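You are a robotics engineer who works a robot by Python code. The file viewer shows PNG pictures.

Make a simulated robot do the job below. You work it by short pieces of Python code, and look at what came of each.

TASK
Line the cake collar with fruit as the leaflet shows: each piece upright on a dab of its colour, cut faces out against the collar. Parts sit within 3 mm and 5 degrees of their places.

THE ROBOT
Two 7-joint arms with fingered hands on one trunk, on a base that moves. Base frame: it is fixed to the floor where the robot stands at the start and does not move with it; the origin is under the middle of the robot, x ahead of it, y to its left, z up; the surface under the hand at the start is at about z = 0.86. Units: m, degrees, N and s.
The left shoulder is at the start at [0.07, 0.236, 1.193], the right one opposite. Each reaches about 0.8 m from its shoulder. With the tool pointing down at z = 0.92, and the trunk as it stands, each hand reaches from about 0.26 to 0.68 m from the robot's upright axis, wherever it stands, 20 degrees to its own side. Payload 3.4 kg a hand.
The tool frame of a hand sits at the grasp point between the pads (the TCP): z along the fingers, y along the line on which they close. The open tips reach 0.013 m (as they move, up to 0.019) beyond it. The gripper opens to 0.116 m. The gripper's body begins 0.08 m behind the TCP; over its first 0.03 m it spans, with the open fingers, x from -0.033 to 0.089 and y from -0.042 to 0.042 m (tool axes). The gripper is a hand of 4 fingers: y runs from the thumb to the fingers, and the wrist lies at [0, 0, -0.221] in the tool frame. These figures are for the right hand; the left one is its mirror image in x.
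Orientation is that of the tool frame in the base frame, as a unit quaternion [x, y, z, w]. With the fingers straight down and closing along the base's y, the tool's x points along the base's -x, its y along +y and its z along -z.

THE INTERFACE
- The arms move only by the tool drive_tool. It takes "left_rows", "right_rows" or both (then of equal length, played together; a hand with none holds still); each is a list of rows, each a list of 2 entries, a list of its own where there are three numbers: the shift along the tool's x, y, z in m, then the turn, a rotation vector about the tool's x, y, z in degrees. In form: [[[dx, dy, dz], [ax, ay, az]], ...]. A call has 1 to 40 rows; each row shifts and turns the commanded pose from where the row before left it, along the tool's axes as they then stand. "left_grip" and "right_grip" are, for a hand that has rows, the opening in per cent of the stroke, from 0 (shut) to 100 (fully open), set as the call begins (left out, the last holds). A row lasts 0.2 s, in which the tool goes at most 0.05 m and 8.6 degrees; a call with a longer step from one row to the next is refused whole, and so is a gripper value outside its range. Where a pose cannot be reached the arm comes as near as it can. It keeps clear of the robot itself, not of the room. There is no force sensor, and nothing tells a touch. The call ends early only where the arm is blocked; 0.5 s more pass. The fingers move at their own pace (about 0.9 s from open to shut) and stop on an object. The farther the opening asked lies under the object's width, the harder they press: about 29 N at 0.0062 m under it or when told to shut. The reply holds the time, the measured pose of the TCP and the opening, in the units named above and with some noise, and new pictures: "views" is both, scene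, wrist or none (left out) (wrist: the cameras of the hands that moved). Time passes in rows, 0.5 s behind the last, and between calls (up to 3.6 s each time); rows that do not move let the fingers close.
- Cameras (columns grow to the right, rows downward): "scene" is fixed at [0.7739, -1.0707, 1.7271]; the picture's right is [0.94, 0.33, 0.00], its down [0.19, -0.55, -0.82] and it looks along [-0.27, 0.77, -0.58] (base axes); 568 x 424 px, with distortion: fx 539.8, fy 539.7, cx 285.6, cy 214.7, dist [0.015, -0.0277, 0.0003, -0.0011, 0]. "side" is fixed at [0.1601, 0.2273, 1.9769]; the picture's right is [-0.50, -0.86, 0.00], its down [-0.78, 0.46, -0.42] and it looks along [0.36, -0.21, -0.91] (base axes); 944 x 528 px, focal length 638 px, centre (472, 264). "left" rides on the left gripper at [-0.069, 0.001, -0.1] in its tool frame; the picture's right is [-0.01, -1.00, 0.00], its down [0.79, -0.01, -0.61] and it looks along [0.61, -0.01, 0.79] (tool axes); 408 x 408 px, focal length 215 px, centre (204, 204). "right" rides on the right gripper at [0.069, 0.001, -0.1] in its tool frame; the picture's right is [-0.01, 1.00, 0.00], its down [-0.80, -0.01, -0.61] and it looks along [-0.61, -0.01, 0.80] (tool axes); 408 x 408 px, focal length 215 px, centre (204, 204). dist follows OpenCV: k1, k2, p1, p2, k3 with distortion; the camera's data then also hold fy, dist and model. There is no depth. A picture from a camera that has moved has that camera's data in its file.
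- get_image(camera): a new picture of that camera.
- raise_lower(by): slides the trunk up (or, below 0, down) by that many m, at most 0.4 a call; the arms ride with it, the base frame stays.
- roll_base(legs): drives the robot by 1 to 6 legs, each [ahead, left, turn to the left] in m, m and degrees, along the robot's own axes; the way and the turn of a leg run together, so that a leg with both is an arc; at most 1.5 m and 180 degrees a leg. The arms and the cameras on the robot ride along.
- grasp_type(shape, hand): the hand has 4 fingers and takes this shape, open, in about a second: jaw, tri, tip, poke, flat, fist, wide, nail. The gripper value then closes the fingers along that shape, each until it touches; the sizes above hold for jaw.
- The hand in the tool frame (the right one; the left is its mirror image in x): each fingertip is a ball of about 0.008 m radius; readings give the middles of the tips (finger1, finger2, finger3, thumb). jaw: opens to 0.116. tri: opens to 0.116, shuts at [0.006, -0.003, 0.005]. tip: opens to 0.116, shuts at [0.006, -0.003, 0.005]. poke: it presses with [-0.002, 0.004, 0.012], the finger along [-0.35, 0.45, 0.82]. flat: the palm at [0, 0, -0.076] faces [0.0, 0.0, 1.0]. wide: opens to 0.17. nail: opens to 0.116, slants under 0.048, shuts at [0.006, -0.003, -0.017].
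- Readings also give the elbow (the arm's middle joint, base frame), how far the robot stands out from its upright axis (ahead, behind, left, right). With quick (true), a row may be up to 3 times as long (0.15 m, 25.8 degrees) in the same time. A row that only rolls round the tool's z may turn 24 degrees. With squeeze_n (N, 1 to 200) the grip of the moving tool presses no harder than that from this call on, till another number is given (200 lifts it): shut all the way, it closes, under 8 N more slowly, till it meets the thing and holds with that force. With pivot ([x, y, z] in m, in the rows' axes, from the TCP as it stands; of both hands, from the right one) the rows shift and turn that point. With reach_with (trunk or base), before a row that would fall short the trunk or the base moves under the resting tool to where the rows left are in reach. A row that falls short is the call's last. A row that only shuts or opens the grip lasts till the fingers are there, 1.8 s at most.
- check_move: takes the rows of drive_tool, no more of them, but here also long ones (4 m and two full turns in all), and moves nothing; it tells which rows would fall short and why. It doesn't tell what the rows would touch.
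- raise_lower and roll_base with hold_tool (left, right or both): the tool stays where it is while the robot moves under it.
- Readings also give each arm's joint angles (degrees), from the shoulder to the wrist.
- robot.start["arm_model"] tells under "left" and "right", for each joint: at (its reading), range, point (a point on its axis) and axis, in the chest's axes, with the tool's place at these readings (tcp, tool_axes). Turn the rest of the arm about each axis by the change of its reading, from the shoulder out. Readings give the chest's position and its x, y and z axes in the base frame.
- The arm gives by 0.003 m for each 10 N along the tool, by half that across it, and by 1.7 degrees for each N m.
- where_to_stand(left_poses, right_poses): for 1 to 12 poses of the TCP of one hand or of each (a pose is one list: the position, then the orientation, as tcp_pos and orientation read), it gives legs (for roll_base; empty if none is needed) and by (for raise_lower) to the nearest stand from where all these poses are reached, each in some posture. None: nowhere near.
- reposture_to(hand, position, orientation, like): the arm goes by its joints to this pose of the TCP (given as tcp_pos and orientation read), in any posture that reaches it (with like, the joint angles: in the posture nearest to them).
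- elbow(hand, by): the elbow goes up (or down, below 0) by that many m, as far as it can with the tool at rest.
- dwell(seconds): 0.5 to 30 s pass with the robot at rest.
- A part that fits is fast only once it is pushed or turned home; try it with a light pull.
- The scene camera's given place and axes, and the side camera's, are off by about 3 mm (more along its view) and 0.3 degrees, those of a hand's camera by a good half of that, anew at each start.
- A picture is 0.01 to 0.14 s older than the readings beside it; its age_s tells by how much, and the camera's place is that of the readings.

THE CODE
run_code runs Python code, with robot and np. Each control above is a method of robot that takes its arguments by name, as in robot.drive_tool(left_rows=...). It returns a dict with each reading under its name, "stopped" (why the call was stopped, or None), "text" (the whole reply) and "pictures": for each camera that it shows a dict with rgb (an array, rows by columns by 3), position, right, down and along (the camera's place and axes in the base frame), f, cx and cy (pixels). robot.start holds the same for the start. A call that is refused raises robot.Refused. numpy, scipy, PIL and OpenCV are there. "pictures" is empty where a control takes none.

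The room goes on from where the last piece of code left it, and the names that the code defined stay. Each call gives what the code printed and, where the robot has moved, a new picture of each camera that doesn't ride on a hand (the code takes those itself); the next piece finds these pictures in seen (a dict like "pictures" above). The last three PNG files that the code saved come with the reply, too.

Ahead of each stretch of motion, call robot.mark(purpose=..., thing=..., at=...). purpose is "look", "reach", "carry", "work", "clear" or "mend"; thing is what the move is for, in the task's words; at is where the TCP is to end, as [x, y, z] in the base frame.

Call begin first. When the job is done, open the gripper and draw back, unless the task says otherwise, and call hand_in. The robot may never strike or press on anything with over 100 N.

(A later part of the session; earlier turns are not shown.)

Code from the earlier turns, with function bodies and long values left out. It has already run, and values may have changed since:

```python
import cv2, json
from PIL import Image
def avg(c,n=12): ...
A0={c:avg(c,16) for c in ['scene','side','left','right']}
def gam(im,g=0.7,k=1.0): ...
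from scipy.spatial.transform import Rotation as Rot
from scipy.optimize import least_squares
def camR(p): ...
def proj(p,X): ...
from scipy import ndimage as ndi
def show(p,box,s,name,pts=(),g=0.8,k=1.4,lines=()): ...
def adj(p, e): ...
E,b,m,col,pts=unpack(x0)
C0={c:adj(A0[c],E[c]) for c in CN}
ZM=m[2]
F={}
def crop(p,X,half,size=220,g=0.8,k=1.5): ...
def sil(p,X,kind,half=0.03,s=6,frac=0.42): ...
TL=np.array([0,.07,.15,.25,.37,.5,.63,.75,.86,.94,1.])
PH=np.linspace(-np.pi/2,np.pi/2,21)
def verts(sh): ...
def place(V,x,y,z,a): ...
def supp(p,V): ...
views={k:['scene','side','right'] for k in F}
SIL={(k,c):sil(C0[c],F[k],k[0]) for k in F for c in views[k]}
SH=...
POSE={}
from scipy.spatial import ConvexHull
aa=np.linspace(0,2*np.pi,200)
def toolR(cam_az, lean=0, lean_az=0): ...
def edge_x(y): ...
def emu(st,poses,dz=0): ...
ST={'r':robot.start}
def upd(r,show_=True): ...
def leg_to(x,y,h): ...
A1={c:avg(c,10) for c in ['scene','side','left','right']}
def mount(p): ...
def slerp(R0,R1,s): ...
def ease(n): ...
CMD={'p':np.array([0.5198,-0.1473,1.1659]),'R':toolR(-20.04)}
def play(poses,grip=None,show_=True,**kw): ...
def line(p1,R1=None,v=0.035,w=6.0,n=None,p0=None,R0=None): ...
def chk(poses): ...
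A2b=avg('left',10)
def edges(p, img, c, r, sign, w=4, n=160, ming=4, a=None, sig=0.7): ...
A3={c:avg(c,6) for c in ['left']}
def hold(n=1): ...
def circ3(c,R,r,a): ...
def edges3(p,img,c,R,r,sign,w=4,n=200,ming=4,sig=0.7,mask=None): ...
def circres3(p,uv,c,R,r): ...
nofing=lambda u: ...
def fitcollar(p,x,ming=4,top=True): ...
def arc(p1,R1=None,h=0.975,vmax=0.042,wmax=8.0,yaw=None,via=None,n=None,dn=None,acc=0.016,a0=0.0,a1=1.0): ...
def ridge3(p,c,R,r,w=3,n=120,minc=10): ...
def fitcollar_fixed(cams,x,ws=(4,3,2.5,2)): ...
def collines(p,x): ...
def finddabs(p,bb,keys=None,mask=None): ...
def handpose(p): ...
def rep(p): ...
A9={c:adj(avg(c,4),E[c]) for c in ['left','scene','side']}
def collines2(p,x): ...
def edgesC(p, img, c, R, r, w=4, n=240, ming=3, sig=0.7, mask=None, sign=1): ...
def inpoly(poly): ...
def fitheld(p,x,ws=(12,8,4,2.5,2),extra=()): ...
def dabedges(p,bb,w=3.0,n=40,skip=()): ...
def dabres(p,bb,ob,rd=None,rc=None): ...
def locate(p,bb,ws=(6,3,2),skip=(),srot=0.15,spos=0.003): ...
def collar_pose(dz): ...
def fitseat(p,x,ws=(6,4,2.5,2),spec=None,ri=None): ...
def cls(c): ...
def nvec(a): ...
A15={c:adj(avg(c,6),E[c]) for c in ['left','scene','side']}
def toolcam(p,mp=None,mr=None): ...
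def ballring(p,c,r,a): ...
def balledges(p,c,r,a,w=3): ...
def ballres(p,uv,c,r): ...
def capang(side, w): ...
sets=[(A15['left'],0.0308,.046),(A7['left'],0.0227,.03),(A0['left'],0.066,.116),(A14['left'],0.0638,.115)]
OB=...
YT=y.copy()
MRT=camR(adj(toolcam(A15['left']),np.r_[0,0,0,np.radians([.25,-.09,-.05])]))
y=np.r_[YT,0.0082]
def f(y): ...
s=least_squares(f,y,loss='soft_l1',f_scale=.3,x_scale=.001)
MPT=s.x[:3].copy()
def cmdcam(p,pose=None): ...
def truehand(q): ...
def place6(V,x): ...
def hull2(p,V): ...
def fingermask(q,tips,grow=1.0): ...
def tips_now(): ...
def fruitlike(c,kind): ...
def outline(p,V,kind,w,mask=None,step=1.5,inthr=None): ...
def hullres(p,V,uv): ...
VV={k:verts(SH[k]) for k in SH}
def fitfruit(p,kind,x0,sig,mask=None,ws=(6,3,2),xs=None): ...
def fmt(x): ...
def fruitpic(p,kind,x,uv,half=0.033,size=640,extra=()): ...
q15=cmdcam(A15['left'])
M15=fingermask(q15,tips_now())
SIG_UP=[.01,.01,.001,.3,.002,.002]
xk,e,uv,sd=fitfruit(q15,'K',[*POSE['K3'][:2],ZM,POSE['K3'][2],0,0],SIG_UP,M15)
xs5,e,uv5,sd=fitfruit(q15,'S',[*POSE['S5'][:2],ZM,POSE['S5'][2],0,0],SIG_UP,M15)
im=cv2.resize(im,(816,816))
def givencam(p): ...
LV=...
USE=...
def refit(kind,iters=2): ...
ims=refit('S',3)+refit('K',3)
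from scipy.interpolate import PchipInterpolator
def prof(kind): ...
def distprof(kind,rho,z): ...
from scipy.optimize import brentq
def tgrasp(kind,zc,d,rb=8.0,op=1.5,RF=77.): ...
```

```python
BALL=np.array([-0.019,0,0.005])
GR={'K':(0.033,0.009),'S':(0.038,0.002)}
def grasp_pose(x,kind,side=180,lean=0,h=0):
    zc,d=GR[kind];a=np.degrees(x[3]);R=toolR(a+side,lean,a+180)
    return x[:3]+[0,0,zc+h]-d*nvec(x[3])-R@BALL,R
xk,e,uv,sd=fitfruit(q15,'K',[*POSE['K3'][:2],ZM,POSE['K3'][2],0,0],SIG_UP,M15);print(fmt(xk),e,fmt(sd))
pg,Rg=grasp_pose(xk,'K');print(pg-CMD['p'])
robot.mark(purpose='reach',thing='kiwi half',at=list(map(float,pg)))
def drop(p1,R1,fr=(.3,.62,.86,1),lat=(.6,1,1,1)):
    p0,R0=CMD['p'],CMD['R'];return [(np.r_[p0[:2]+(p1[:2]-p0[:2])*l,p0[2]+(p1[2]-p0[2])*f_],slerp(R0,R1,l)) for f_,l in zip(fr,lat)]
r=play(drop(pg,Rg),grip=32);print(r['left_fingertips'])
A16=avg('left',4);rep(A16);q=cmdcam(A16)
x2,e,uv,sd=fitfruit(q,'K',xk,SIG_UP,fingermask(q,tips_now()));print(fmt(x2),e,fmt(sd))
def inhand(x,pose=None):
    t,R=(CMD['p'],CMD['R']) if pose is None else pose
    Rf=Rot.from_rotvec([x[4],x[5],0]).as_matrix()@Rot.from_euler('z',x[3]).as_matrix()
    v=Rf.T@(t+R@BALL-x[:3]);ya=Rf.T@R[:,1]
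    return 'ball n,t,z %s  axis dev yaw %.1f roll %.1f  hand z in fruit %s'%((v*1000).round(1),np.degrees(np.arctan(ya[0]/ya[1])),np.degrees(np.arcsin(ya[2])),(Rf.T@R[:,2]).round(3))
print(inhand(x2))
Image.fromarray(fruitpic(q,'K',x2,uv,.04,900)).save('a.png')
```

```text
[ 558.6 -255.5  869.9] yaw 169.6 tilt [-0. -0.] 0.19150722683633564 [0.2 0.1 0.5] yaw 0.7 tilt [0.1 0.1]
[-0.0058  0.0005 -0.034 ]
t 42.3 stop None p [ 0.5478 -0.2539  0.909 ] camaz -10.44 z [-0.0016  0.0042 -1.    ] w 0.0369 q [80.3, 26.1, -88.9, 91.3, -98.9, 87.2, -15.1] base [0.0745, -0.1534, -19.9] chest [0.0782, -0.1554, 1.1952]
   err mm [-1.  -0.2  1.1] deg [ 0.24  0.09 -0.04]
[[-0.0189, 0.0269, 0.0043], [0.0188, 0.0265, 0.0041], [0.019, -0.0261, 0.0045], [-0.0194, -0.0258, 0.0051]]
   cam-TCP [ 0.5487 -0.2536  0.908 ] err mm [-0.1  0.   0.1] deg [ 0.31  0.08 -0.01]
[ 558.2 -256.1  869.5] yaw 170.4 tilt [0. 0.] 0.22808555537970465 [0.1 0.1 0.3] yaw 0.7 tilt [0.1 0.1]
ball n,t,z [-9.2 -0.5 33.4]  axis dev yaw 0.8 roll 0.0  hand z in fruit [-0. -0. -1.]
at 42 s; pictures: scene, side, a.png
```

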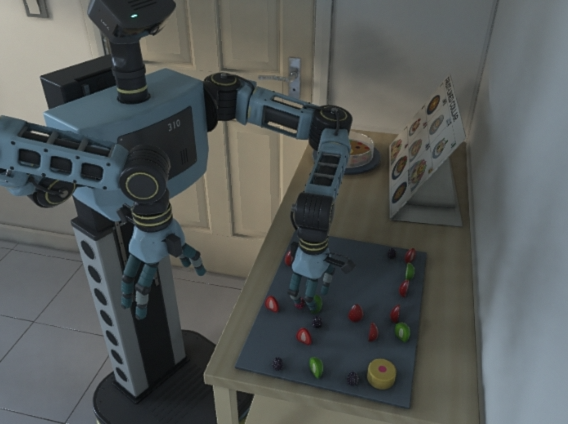

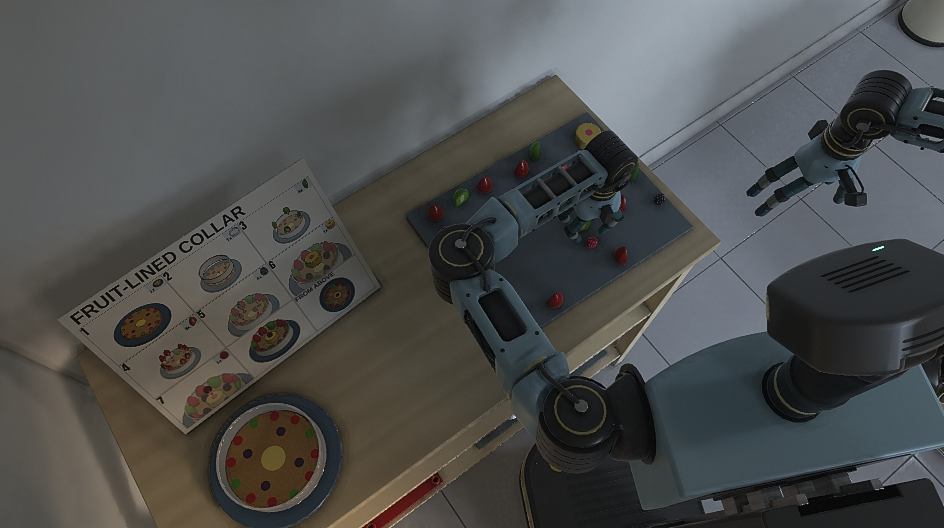

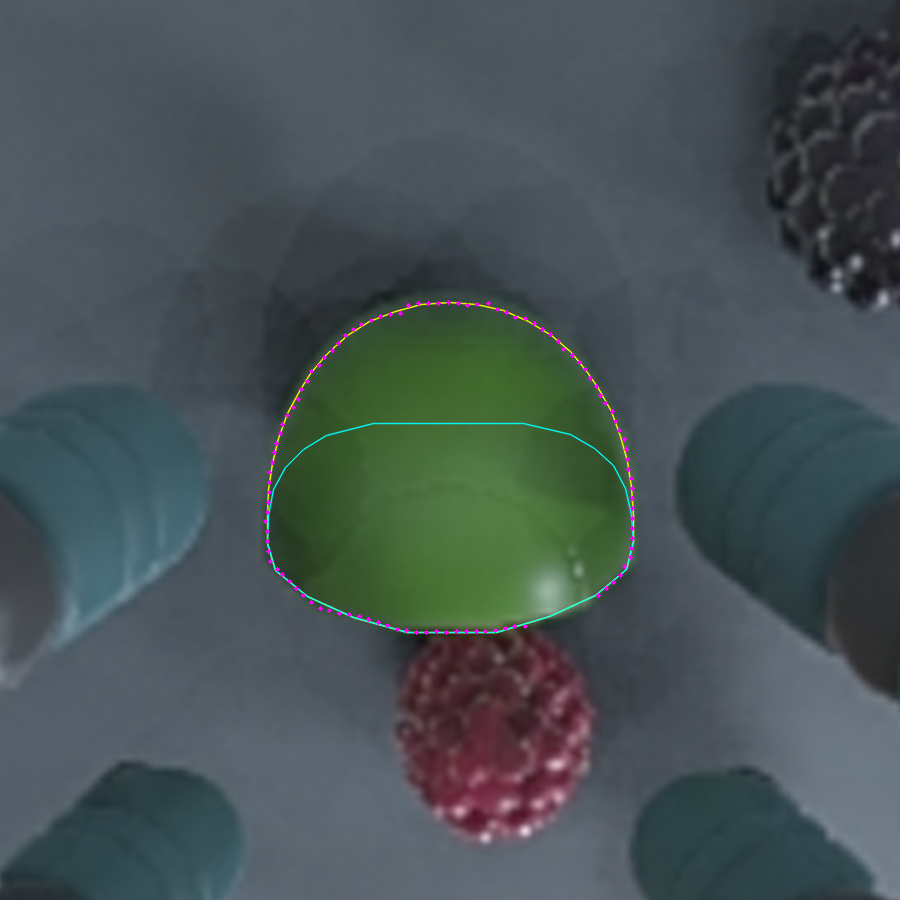

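```python
p1=CMD['p']-0.0006*CMD['R'][:,1]
r=play([(p1,CMD['R'])]*2,grip=0,squeeze_n=3);print(r['left_fingertips'])
A17=avg('left',4);rep(A17);q=cmdcam(A17)
SIG_FREE=[.01,.01,.002,.3,.05,.05]
x3,e,uv,sd=fitfruit(q,'K',x2,SIG_FREE,fingermask(q,tips_now()));print(fmt(x3),e,fmt(sd));print(inhand(x3))
Image.fromarray(fruitpic(q,'K',x3,uv,.04,900)).save('a.png')
```

```text
t 44.2 stop None p [ 0.5478 -0.2539  0.9092] camaz -10.44 z [-0.0016  0.0042 -1.    ] w 0.0111 q [80.3, 26.1, -88.9, 91.4, -98.9, 87.1, -15.0] base [0.0745, -0.1534, -19.9] chest [0.0781, -0.1554, 1.1952]
   err mm [-0.8  0.3  1.3] deg [ 0.24  0.09 -0.04]
[[-0.0187, 0.0149, 0.0041], [0.0197, 0.0151, 0.004], [0.0188, -0.0064, 0.0042], [-0.019, -0.0137, 0.0038]]
   cam-TCP [ 0.5486 -0.2538  0.9081] err mm [-0.   0.5  0.2] deg [0.25 0.06 0.  ]
[ 556.1 -255.1  866.4] yaw 197.1 tilt [ 0.2 -2.4] 0.34288397043721425 [0.3 0.5 1.6] yaw 1.5 tilt [1.7 1.5]
ball n,t,z [-11.5   6.   36. ]  axis dev yaw 27.5 roll -0.7  hand z in fruit [ 0.042 -0.008 -0.999]
at 44 s; pictures: scene, side, a.png
```

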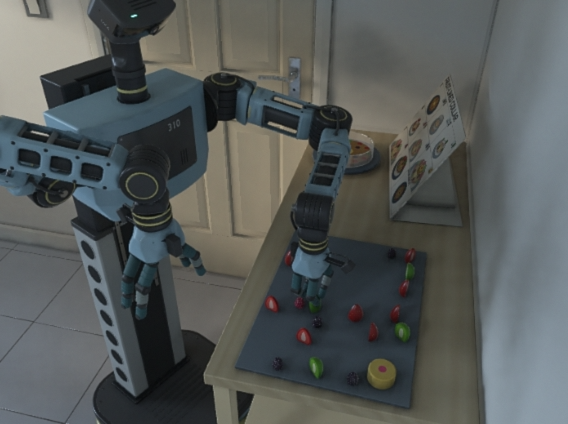

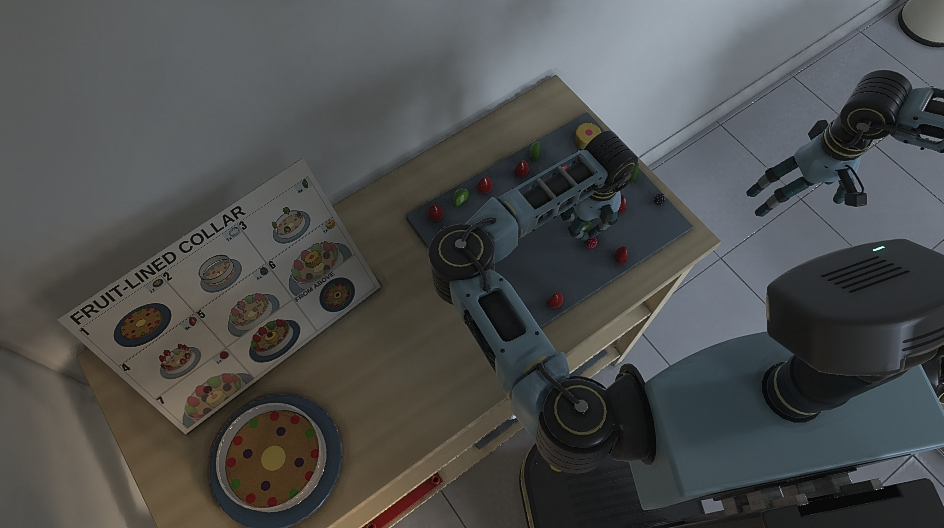

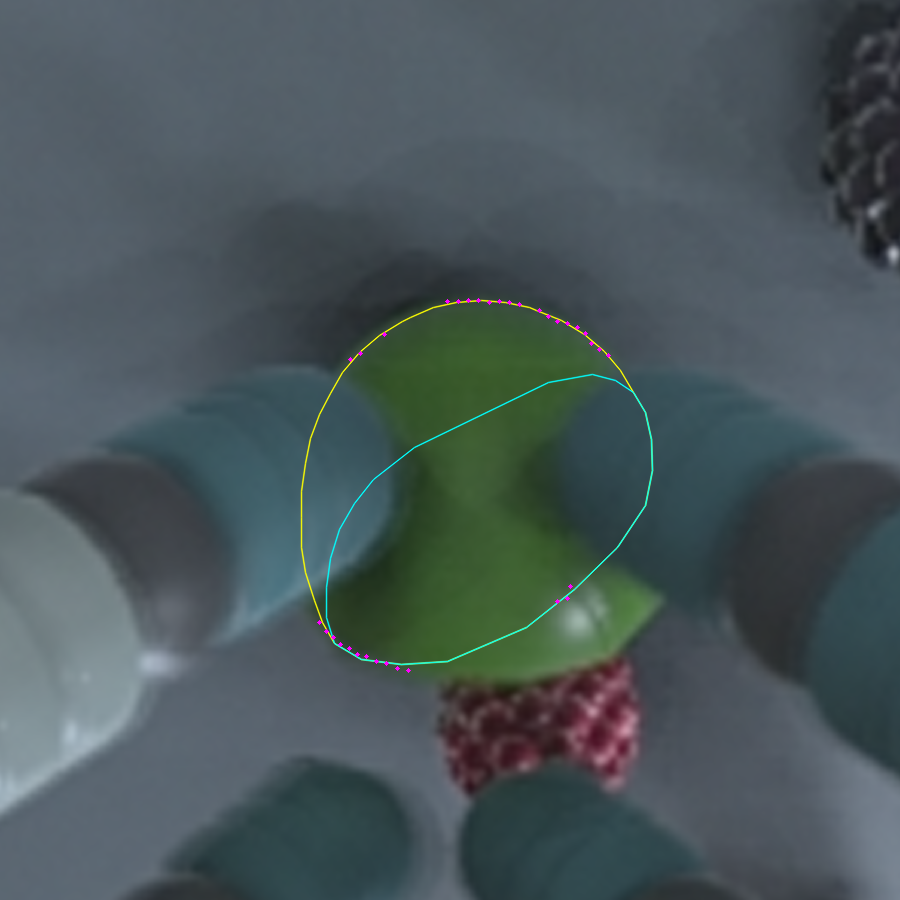

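```python
A18={c:avg(c,4) for c in ['left','scene','side']};rep(A18['left']);q=cmdcam(A18['left'])
print(np.abs(A18['left']['f32']-A17['f32']).mean())
i1=show(A17,(140,100,270,250),5.4,None);i2=show(A18['left'],(140,100,270,250),5.4,None)
Image.fromarray(np.hstack([i1,i2])).save('a.png')
i1=show(A15['scene'],(285,275,345,335),11,None,k=1.8);i2=show(A18['scene'],(285,275,345,335),11,None,k=1.8)
Image.fromarray(np.hstack([i1,i2])).save('b.png')
show(A18['side'],(555,190,625,260),11,'c.png',k=1.8)
```

```text
cam-TCP [ 0.5486 -0.2538  0.9081] err mm [-0.   0.5  0.2] deg [0.25 0.06 0.  ]
1.9411525
at 44 s; pictures: a.png, b.png, c.png
```

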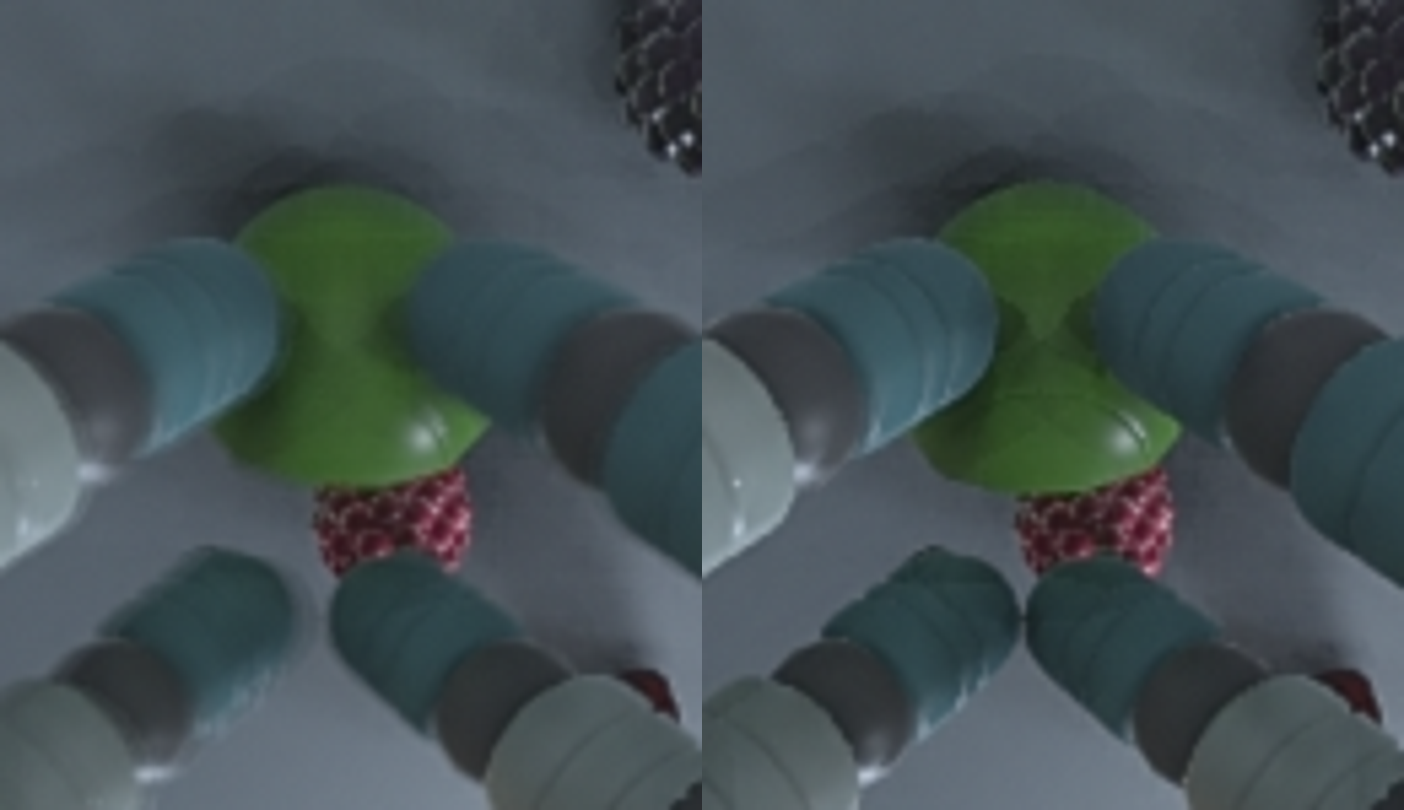

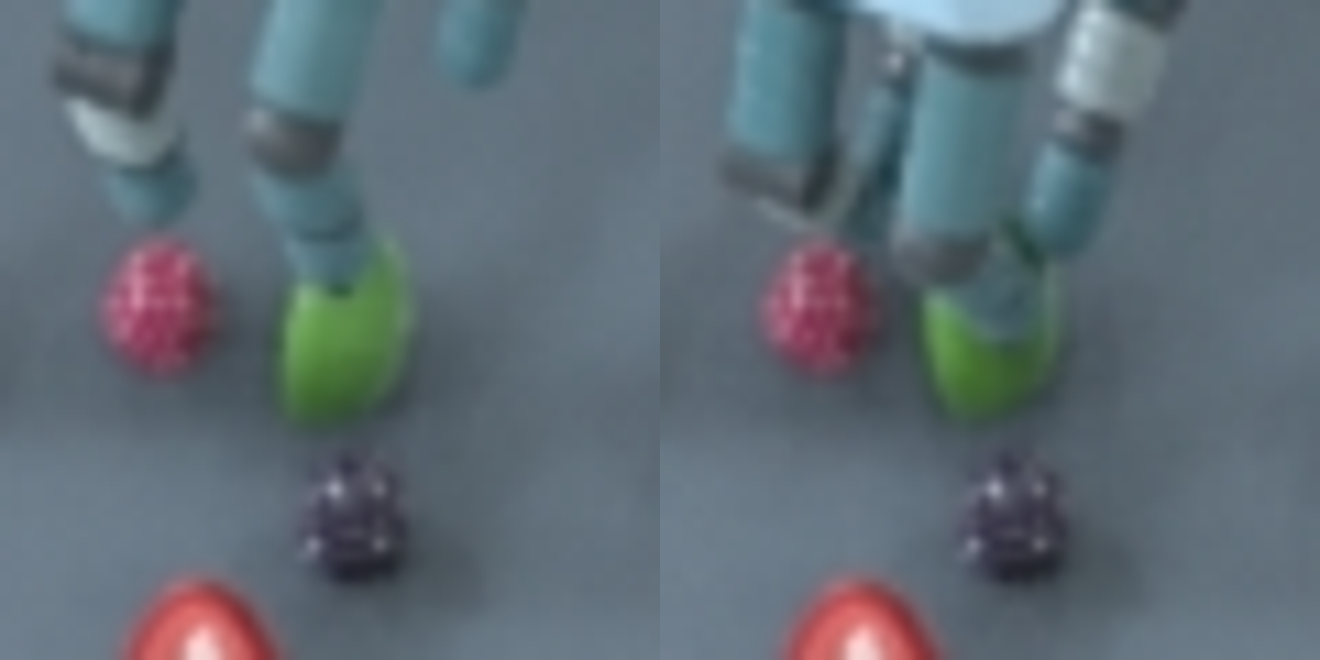

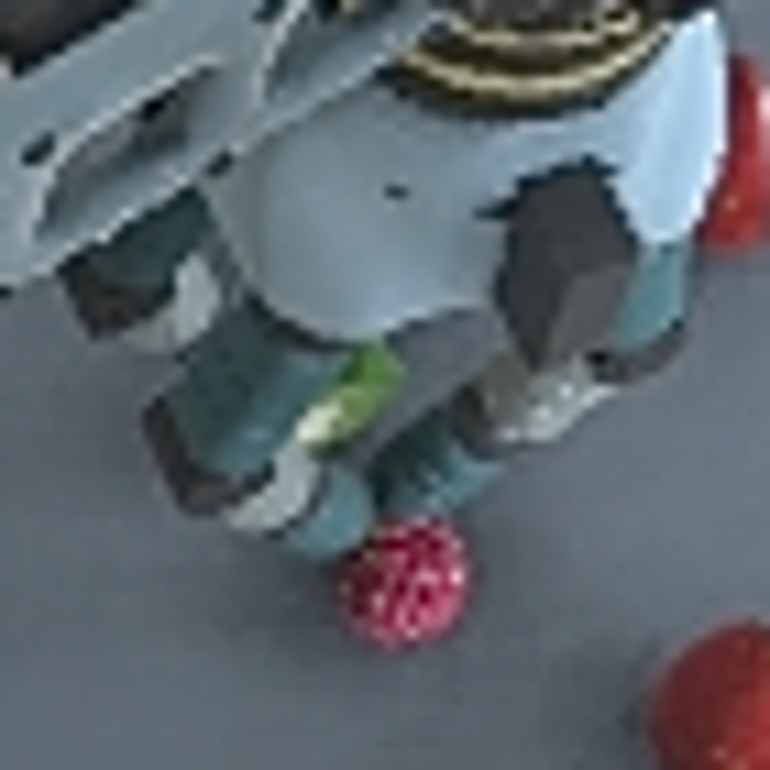

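```python
q=cmdcam(A18['left']);M=fingermask(q,[[-.019,.0135,.004,1],[.019,.009,.004,1],[.019,-.007,.004,-1],[-.019,-.013,.004,-1]],grow=0.5)
for t0 in (8,14,20):
    ax=np.cross([0,0,1],nvec(x2[3]))*np.radians(t0)
    xi=np.r_[x2[:4],ax[0],ax[1]]
    x4,e,uv,sd=fitfruit(q,'K',xi,[.003,.003,.0005,.1,.15,.15],M,ws=(5,3,2));print(fmt(x4),round(e,2),len(uv),'|',inhand(x4))
Image.fromarray(fruitpic(q,'K',x4,uv,.04,900)).save('a.png')
```

```text
[ 559.6 -255.9  871.2] yaw 171.2 tilt [-2.7 -9.7] 0.44 58 | ball n,t,z [-13.3   1.2  29.8]  axis dev yaw 1.7 roll 0.9  hand z in fruit [ 0.174 -0.02  -0.985]
[ 559.6 -255.9  871.1] yaw 172.2 tilt [-2.4 -9.9] 0.43 57 | ball n,t,z [-13.4   1.3  29.9]  axis dev yaw 2.6 roll 0.6  hand z in fruit [ 0.177 -0.018 -0.984]
[ 559.6 -255.8  871.1] yaw 172.6 tilt [ -2. -10.] 0.42 59 | ball n,t,z [-13.4   1.3  29.9]  axis dev yaw 3.0 roll 0.2  hand z in fruit [ 0.177 -0.013 -0.984]
at 44 s; pictures: a.png
```

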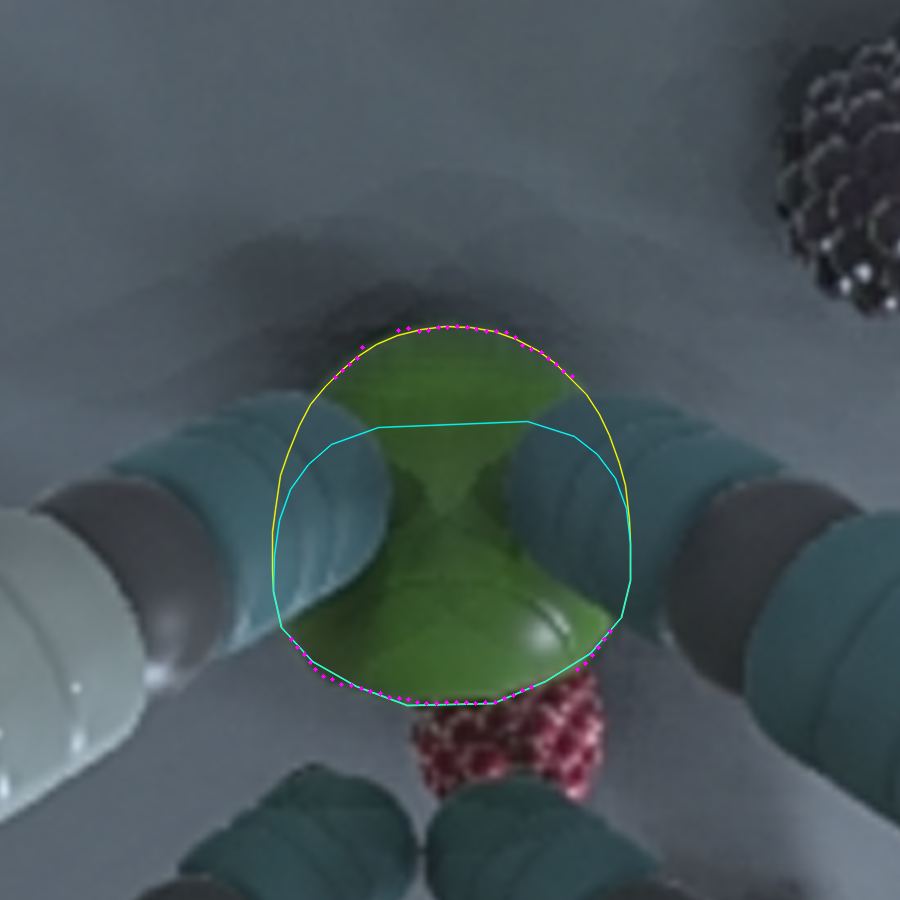

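```python
r=upd(robot.dwell(seconds=0.5));print(r['left_fingertips'])
def fresh(c='left',n=4):
    robot.get_image(camera=c);return avg(c,n)
A19=fresh();q=cmdcam(A19)
i1=show(A18['left'],(140,100,270,250),5.4,None);i2=show(A19,(140,100,270,250),5.4,None)
Image.fromarray(np.hstack([i1,i2])).save('a.png')
def vprof(p,u=206):
    L=fruitlike(p['f32'][:,u-2:u+3].mean(1),'K');i=np.nonzero(L[100:230]>0.14)[0]+100;a_,c_=i.min(),i.max()
    return a_+.5-(L[a_]-.14)/(L[a_]-L[a_-1]),c_+.5+(L[c_]-.14)/(L[c_]-L[c_+1])
for nm,p in [('open',A16),('A17',A17),('A18',A18['left']),('A19',A19)]: print(nm,np.round(vprof(p),2),p['age_s'])
```

```text
t 44.8 stop None p [ 0.5478 -0.2539  0.9094] camaz -10.44 z [-0.0016  0.0042 -1.    ] w 0.0034 q [80.3, 26.1, -88.9, 91.4, -98.9, 87.1, -15.0] base [0.0745, -0.1534, -19.9] chest [0.0781, -0.1553, 1.1952]
[[-0.0182, 0.0135, 0.0046], [0.0195, 0.0081, 0.0049], [0.019, -0.0057, 0.0057], [-0.0197, -0.0114, 0.0052]]
open [133.59 180.68] 0.021
A17 [136.35 189.79] 0.024
A18 [135.75 191.61] 0.024
A19 [135.76 192.01] 0.032
at 45 s; pictures: scene, side, a.png
```

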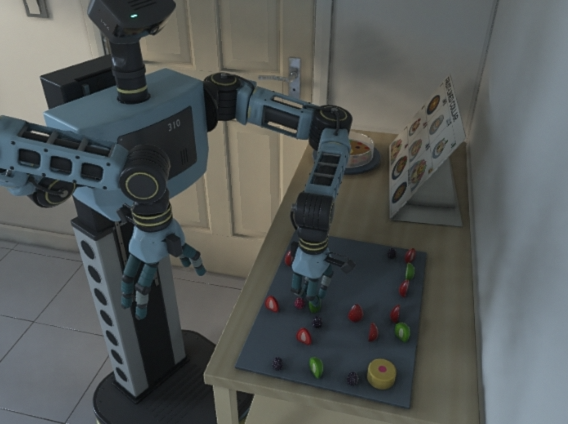

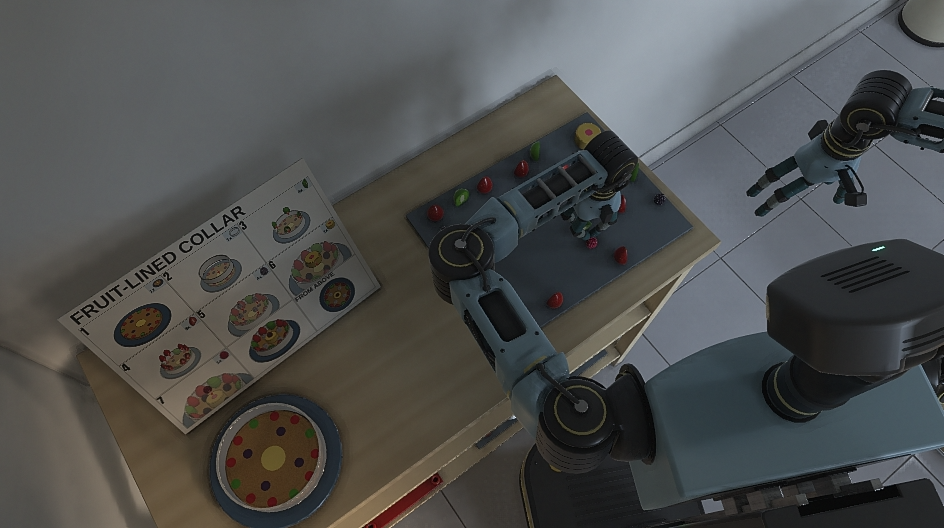

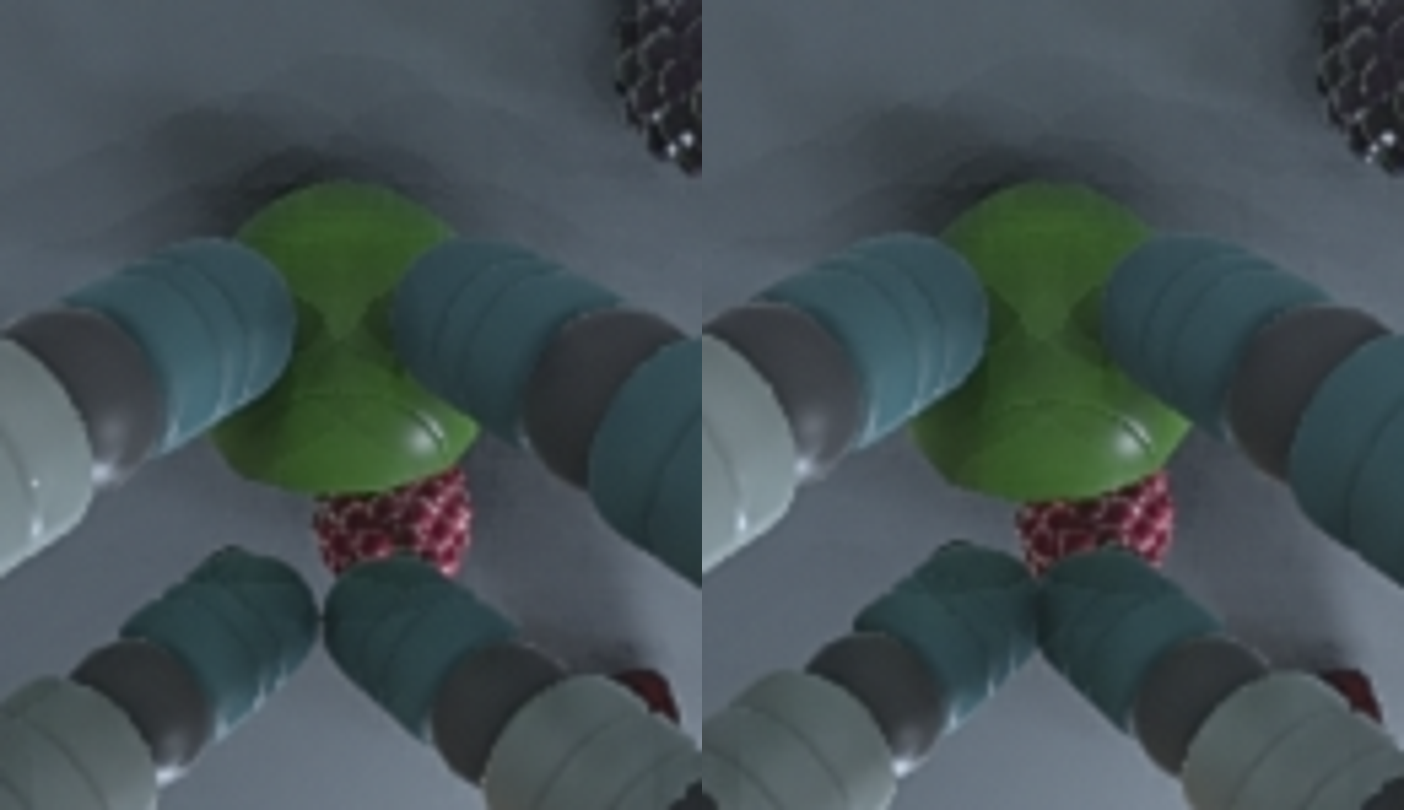

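```python
robot.mark(purpose='mend',thing='kiwi half',at=list(map(float,CMD['p'])))
def tipedges(p):
    # inner edges of the near pair, in tool y (mm), from the picture
    q=toolcam(p,MPT,MRT);T=ST['r']['left_fingertips'];o=[]
    for sy,t in ((1,T[0]),(-1,T[3])):
        c=np.array([-.019,t[1],.0045]);u=proj(q,c)[0];row=p['f32'][int(u[1])-2:int(u[1])+3].mean(0)
        o.append(round(float(u[0]),1))
    return o
res=[]
r=play(hold(1),grip=17/1.16);print(r['left_fingertips']);p=fresh();print(np.round(vprof(p),2));res.append(p)
i=[show(p_,(140,100,270,250),5.4,None) for p_ in [A19]+res]
Image.fromarray(np.hstack(i)).save('a.png')
```

```text
t 45.8 stop None p [ 0.5478 -0.2539  0.9092] camaz -10.44 z [-0.0016  0.0042 -1.    ] w 0.0177 q [80.3, 26.1, -88.9, 91.4, -98.9, 87.1, -15.0] base [0.0745, -0.1534, -19.9] chest [0.0781, -0.1554, 1.1952]
   err mm [-0.8  0.3  1.3] deg [ 0.24  0.09 -0.04]
[[-0.0189, 0.0174, 0.0048], [0.0196, 0.016, 0.0035], [0.0196, -0.0162, 0.0056], [-0.0194, -0.0177, 0.0041]]
[144.92 206.67]
at 46 s; pictures: scene, side, a.png
```

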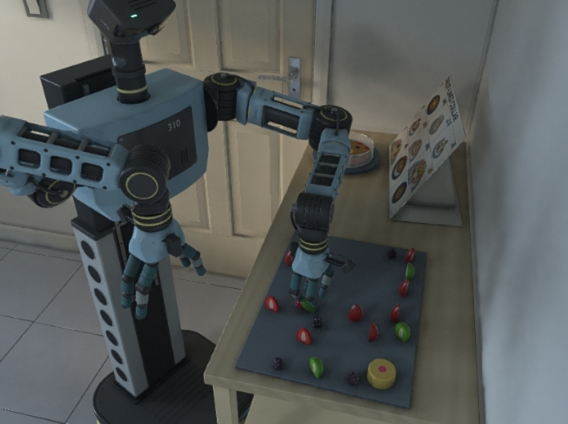

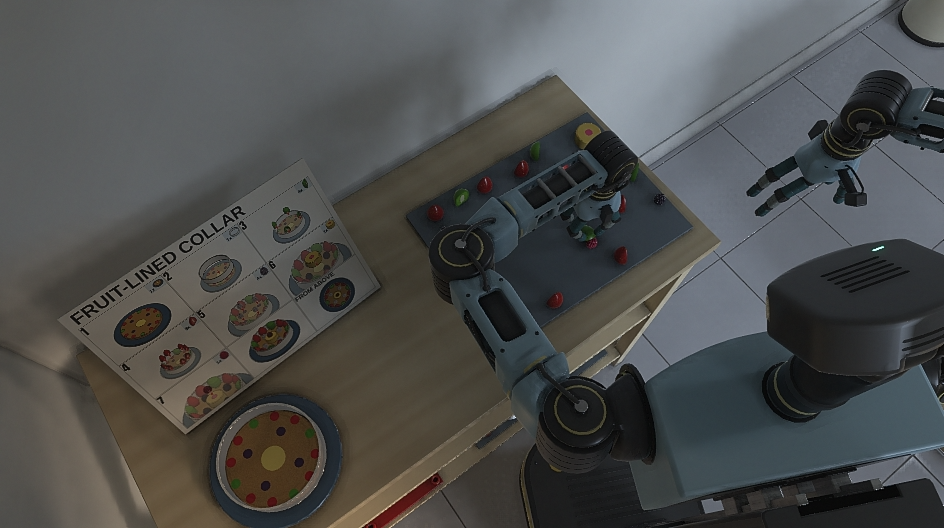

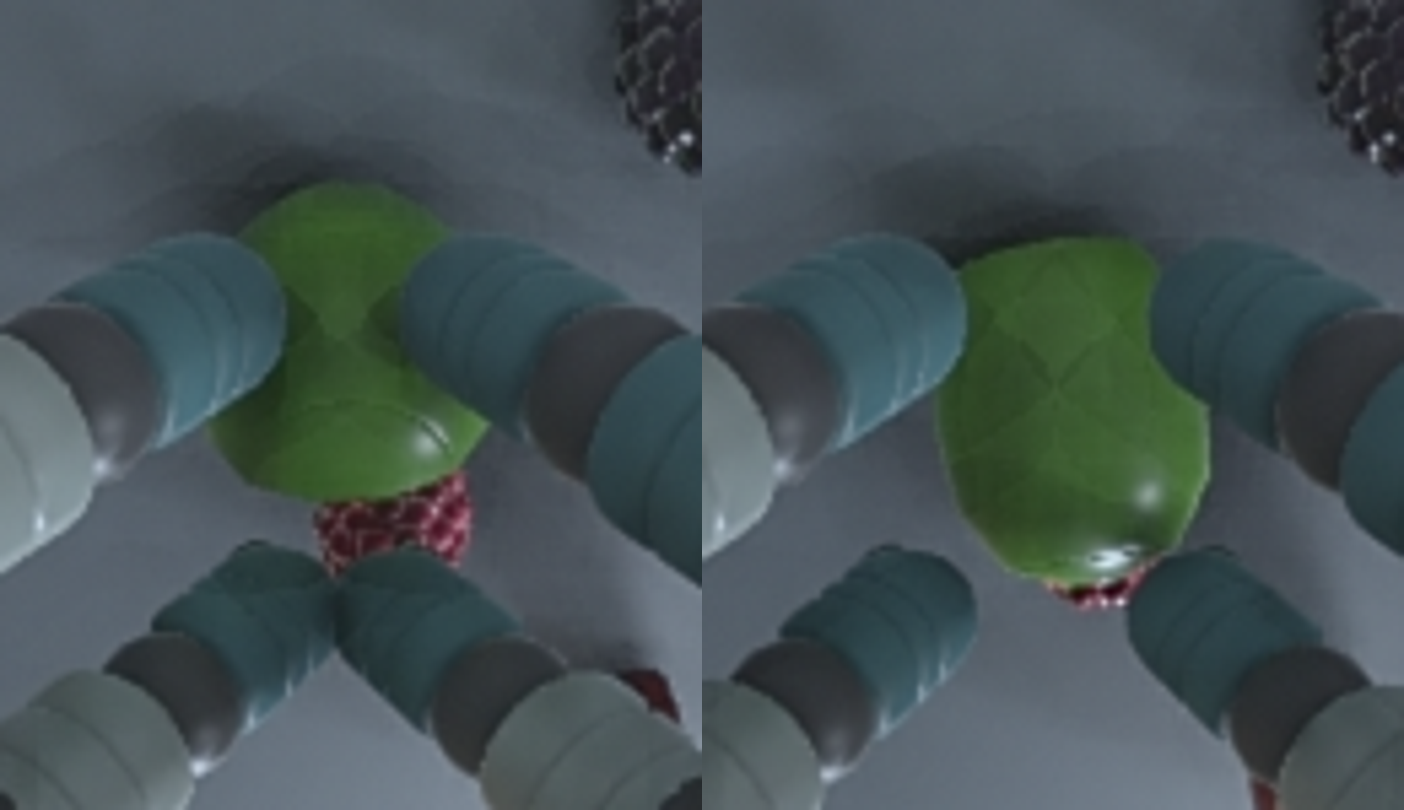

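```python
A20={c:fresh(c,6) for c in ['left','scene','side','right']};q=cmdcam(A20['left'])
M=fingermask(q,tips_now(),grow=0.5);best=[]
for t0 in (25,35,45,55,65):
  for yw in (-15,0,15):
    a_=x2[3]+np.radians(yw);ax=np.cross([0,0,1],nvec(a_))*np.radians(t0)
    xi=np.r_[x2[:3],a_,ax[0],ax[1]]
    try:
        x4,e,uv,sd=fitfruit(q,'K',xi,[.005,.005,.0005,.3,.3,.3],M,ws=(8,5,3,2));best.append((e/len(uv)**.5,x4,uv,e))
    except Exception as ex: pass
best.sort(key=lambda t:t[0])
for s_,x4,uv,e in best[:4]: print(fmt(x4),round(e,2),len(uv),'|',inhand(x4))
x4,uv=best[0][1:3]
Image.fromarray(fruitpic(q,'K',x4,uv,.045,800)).save('a.png')
OFF=np.array([0.0038,0.0003,0.0005])
def hl(p,x,kind='K'): return hull2(p,place6(VV[kind],x)-OFF)[0]
ps_,pd_,pr_=[adj(A20[c],E[c]) for c in ['scene','side','right']]
i1=show(ps_,(285,275,345,335),11,None,k=1.8,lines=[hl(ps_,x4)]);i2=show(pd_,(560,200,620,260),11,None,k=1.8,lines=[hl(pd_,x4)])
Image.fromarray(np.hstack([i1,i2])).save('b.png')
show(pr_,(345,130,408,200),11,'c.png',lines=[hl(pr_,x4)])
```

```text
[ 562.  -255.6  872.5] yaw 159.2 tilt [  1.2 -57.7] 0.41 75 | ball n,t,z [-27.2  -8.6  11.8]  axis dev yaw -15.7 roll -9.8  hand z in fruit [ 0.784  0.316 -0.534]
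[ 558.5 -255.6  869.5] yaw 195.4 tilt [  3.1 -38.6] 0.42 70 | ball n,t,z [-26.6   7.9  20.6]  axis dev yaw 22.7 roll -9.3  hand z in fruit [ 0.614 -0.118 -0.781]
[ 560.7 -255.7  870.5] yaw 184.3 tilt [  1.2 -53.2] 0.47 75 | ball n,t,z [-29.7   3.8  14.1]  axis dev yaw 10.1 roll -9.3  hand z in fruit [ 0.8   -0.043 -0.598]
[ 560.5 -255.8  870.1] yaw 169.1 tilt [  0.8 -52. ] 0.47 74 | ball n,t,z [-29.8  -4.2  14.8]  axis dev yaw -4.8 roll -8.8  hand z in fruit [ 0.772  0.16  -0.615]
at 46 s; pictures: a.png, b.png, c.png
```

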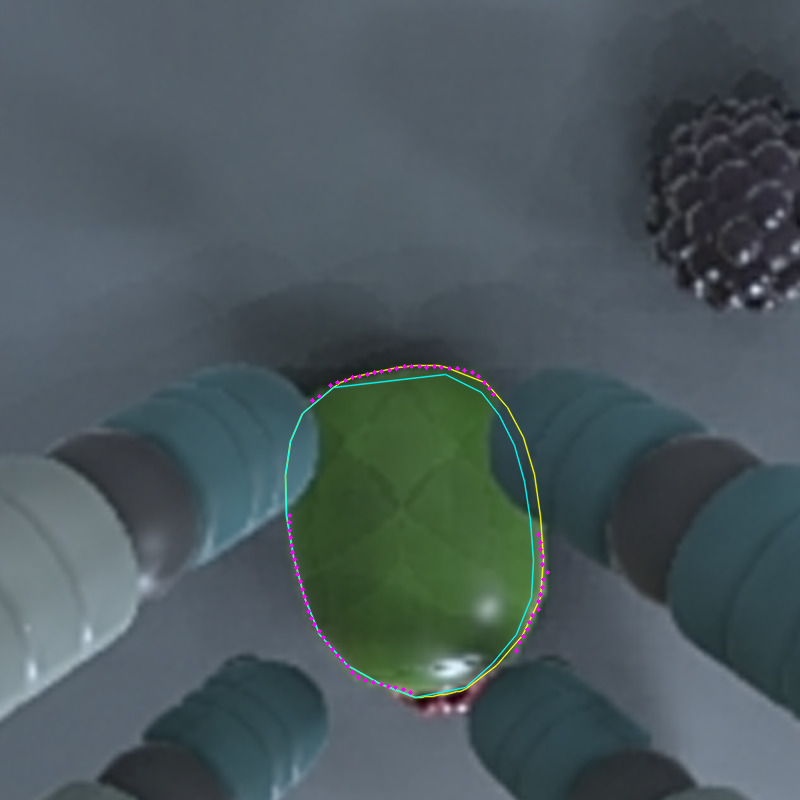

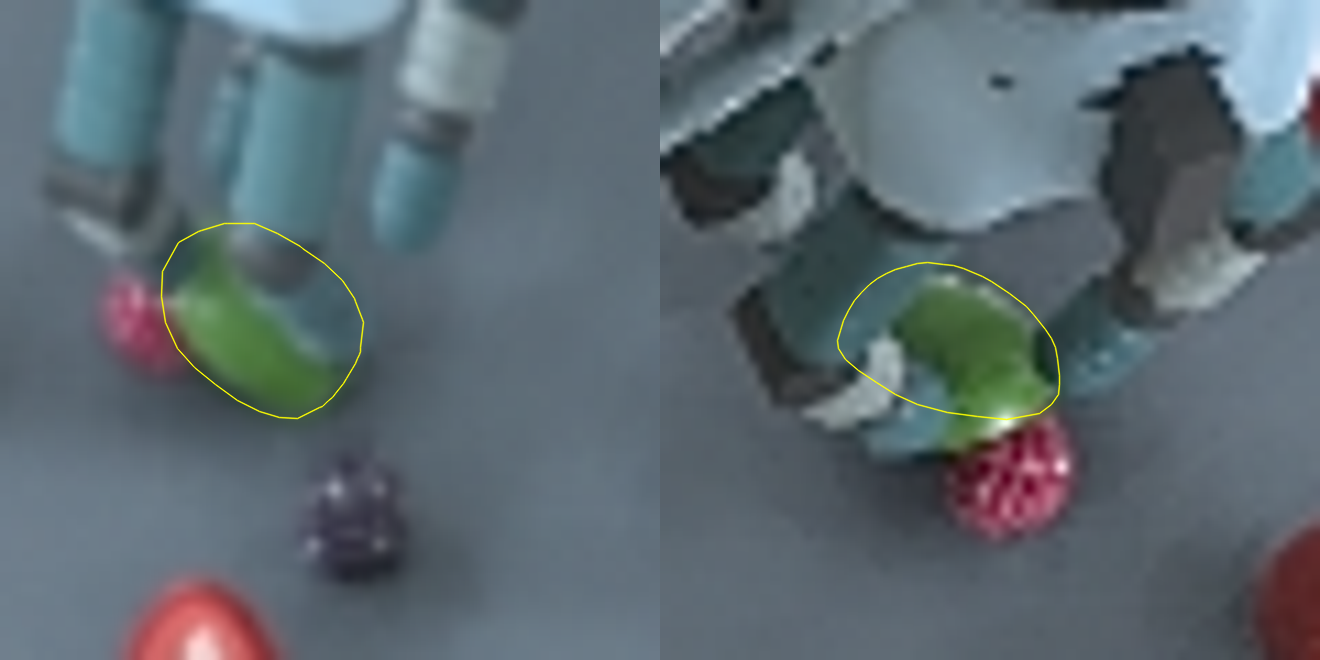

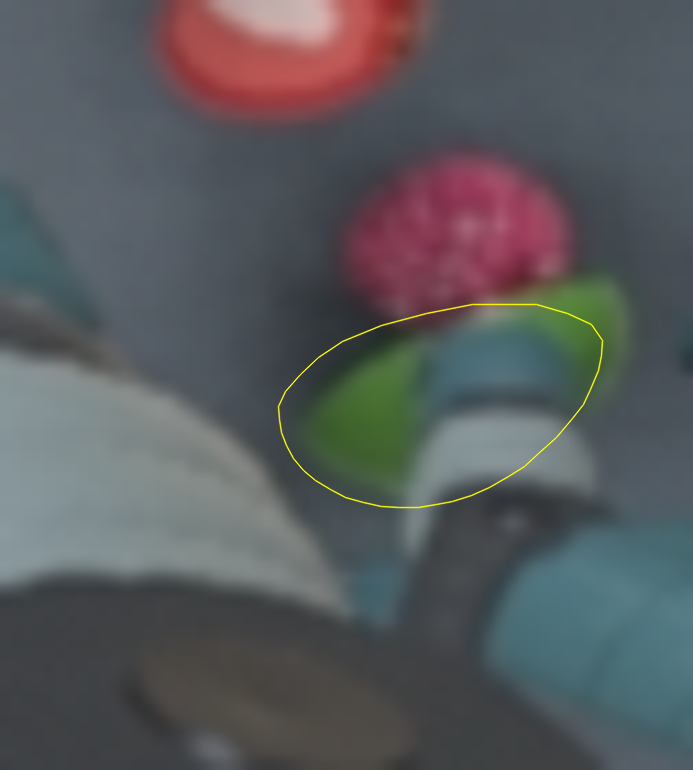

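```python
FAR=np.array([0.019,0,0.005])
a_=x2[3];ax=np.cross([0,0,1],nvec(a_))*np.radians(54)
xl=np.r_[x2[:3]+[0.001,0,0],a_,ax[0],ax[1]]
def fruitR(x): return Rot.from_rotvec([x[4],x[5],0]).as_matrix()@Rot.from_euler('z',x[3]).as_matrix()
Rm=toolR(np.degrees(a_)-180,50,np.degrees(a_))
pin=xl[:3]+fruitR(xl)@[-0.002,0,0.024]
pm=pin-Rm@FAR;phv=pm-0.04*Rm[:,2]
print(pm,phv)
up_=line(CMD['p']+[0,0,0.045],n=3)
print(chk(up_+line(phv,Rm,p0=up_[-1][0],w=6)+line(pm,Rm,p0=phv,R0=Rm)))
robot.mark(purpose='mend',thing='kiwi half',at=list(map(float,pm)))
r=play(up_,grip=22)
r=upd(robot.grasp_type(shape='jaw',hand='left'))
A21={c:fresh(c,6) for c in ['left','scene','side','right']};q=cmdcam(A21['left'])
x5,e,uv,sd=fitfruit(q,'K',xl,[.004,.004,.0005,.2,.1,.05],None,ws=(8,5,3,2));print(fmt(x5),round(e,2),len(uv),fmt(sd))
Image.fromarray(fruitpic(q,'K',x5,uv,.045,800)).save('a.png')
ps_,pd_,pr_=[adj(A21[c],E[c]) for c in ['scene','side','right']]
i1=show(ps_,(285,275,345,335),11,None,k=1.8,lines=[hl(ps_,x5)]);i2=show(pd_,(560,200,620,260),11,None,k=1.8,lines=[hl(pd_,x5)])
Image.fromarray(np.hstack([i1,i2])).save('b.png')
show(pr_,(345,130,408,200),11,'c.png',lines=[hl(pr_,x5)])
```

```text
[ 0.5495 -0.2544  0.903 ] [ 0.5193 -0.2493  0.9287]
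every row is in reach
t 47.0 stop None p [ 0.5479 -0.2536  0.9536] camaz -10.44 z [-0.0016  0.0042 -1.    ] w 0.0253 q [86.2, 26.6, -87.8, 93.0, -93.5, 90.8, -14.2] base [0.0745, -0.1534, -19.9] chest [0.0777, -0.1555, 1.191]
   err mm [-0.7  0.6  0.7] deg [ 0.24  0.09 -0.04]
t 47.9 stop None p [ 0.5478 -0.2538  0.9535] camaz -10.44 z [-0.0016  0.0042 -1.    ] w 0.1147 q [86.2, 26.6, -87.8, 92.9, -93.5, 90.8, -14.2] base [0.0745, -0.1534, -19.9] chest [0.0777, -0.1556, 1.191]
[ 561.9 -255.6  872. ] yaw 180.0 tilt [  3.1 -52.4] 0.43 94 [0.4 0.3 0.6] yaw 5.5 tilt [1.  2.4]
at 48 s; pictures: scene, side, a.png, b.png, c.png
```

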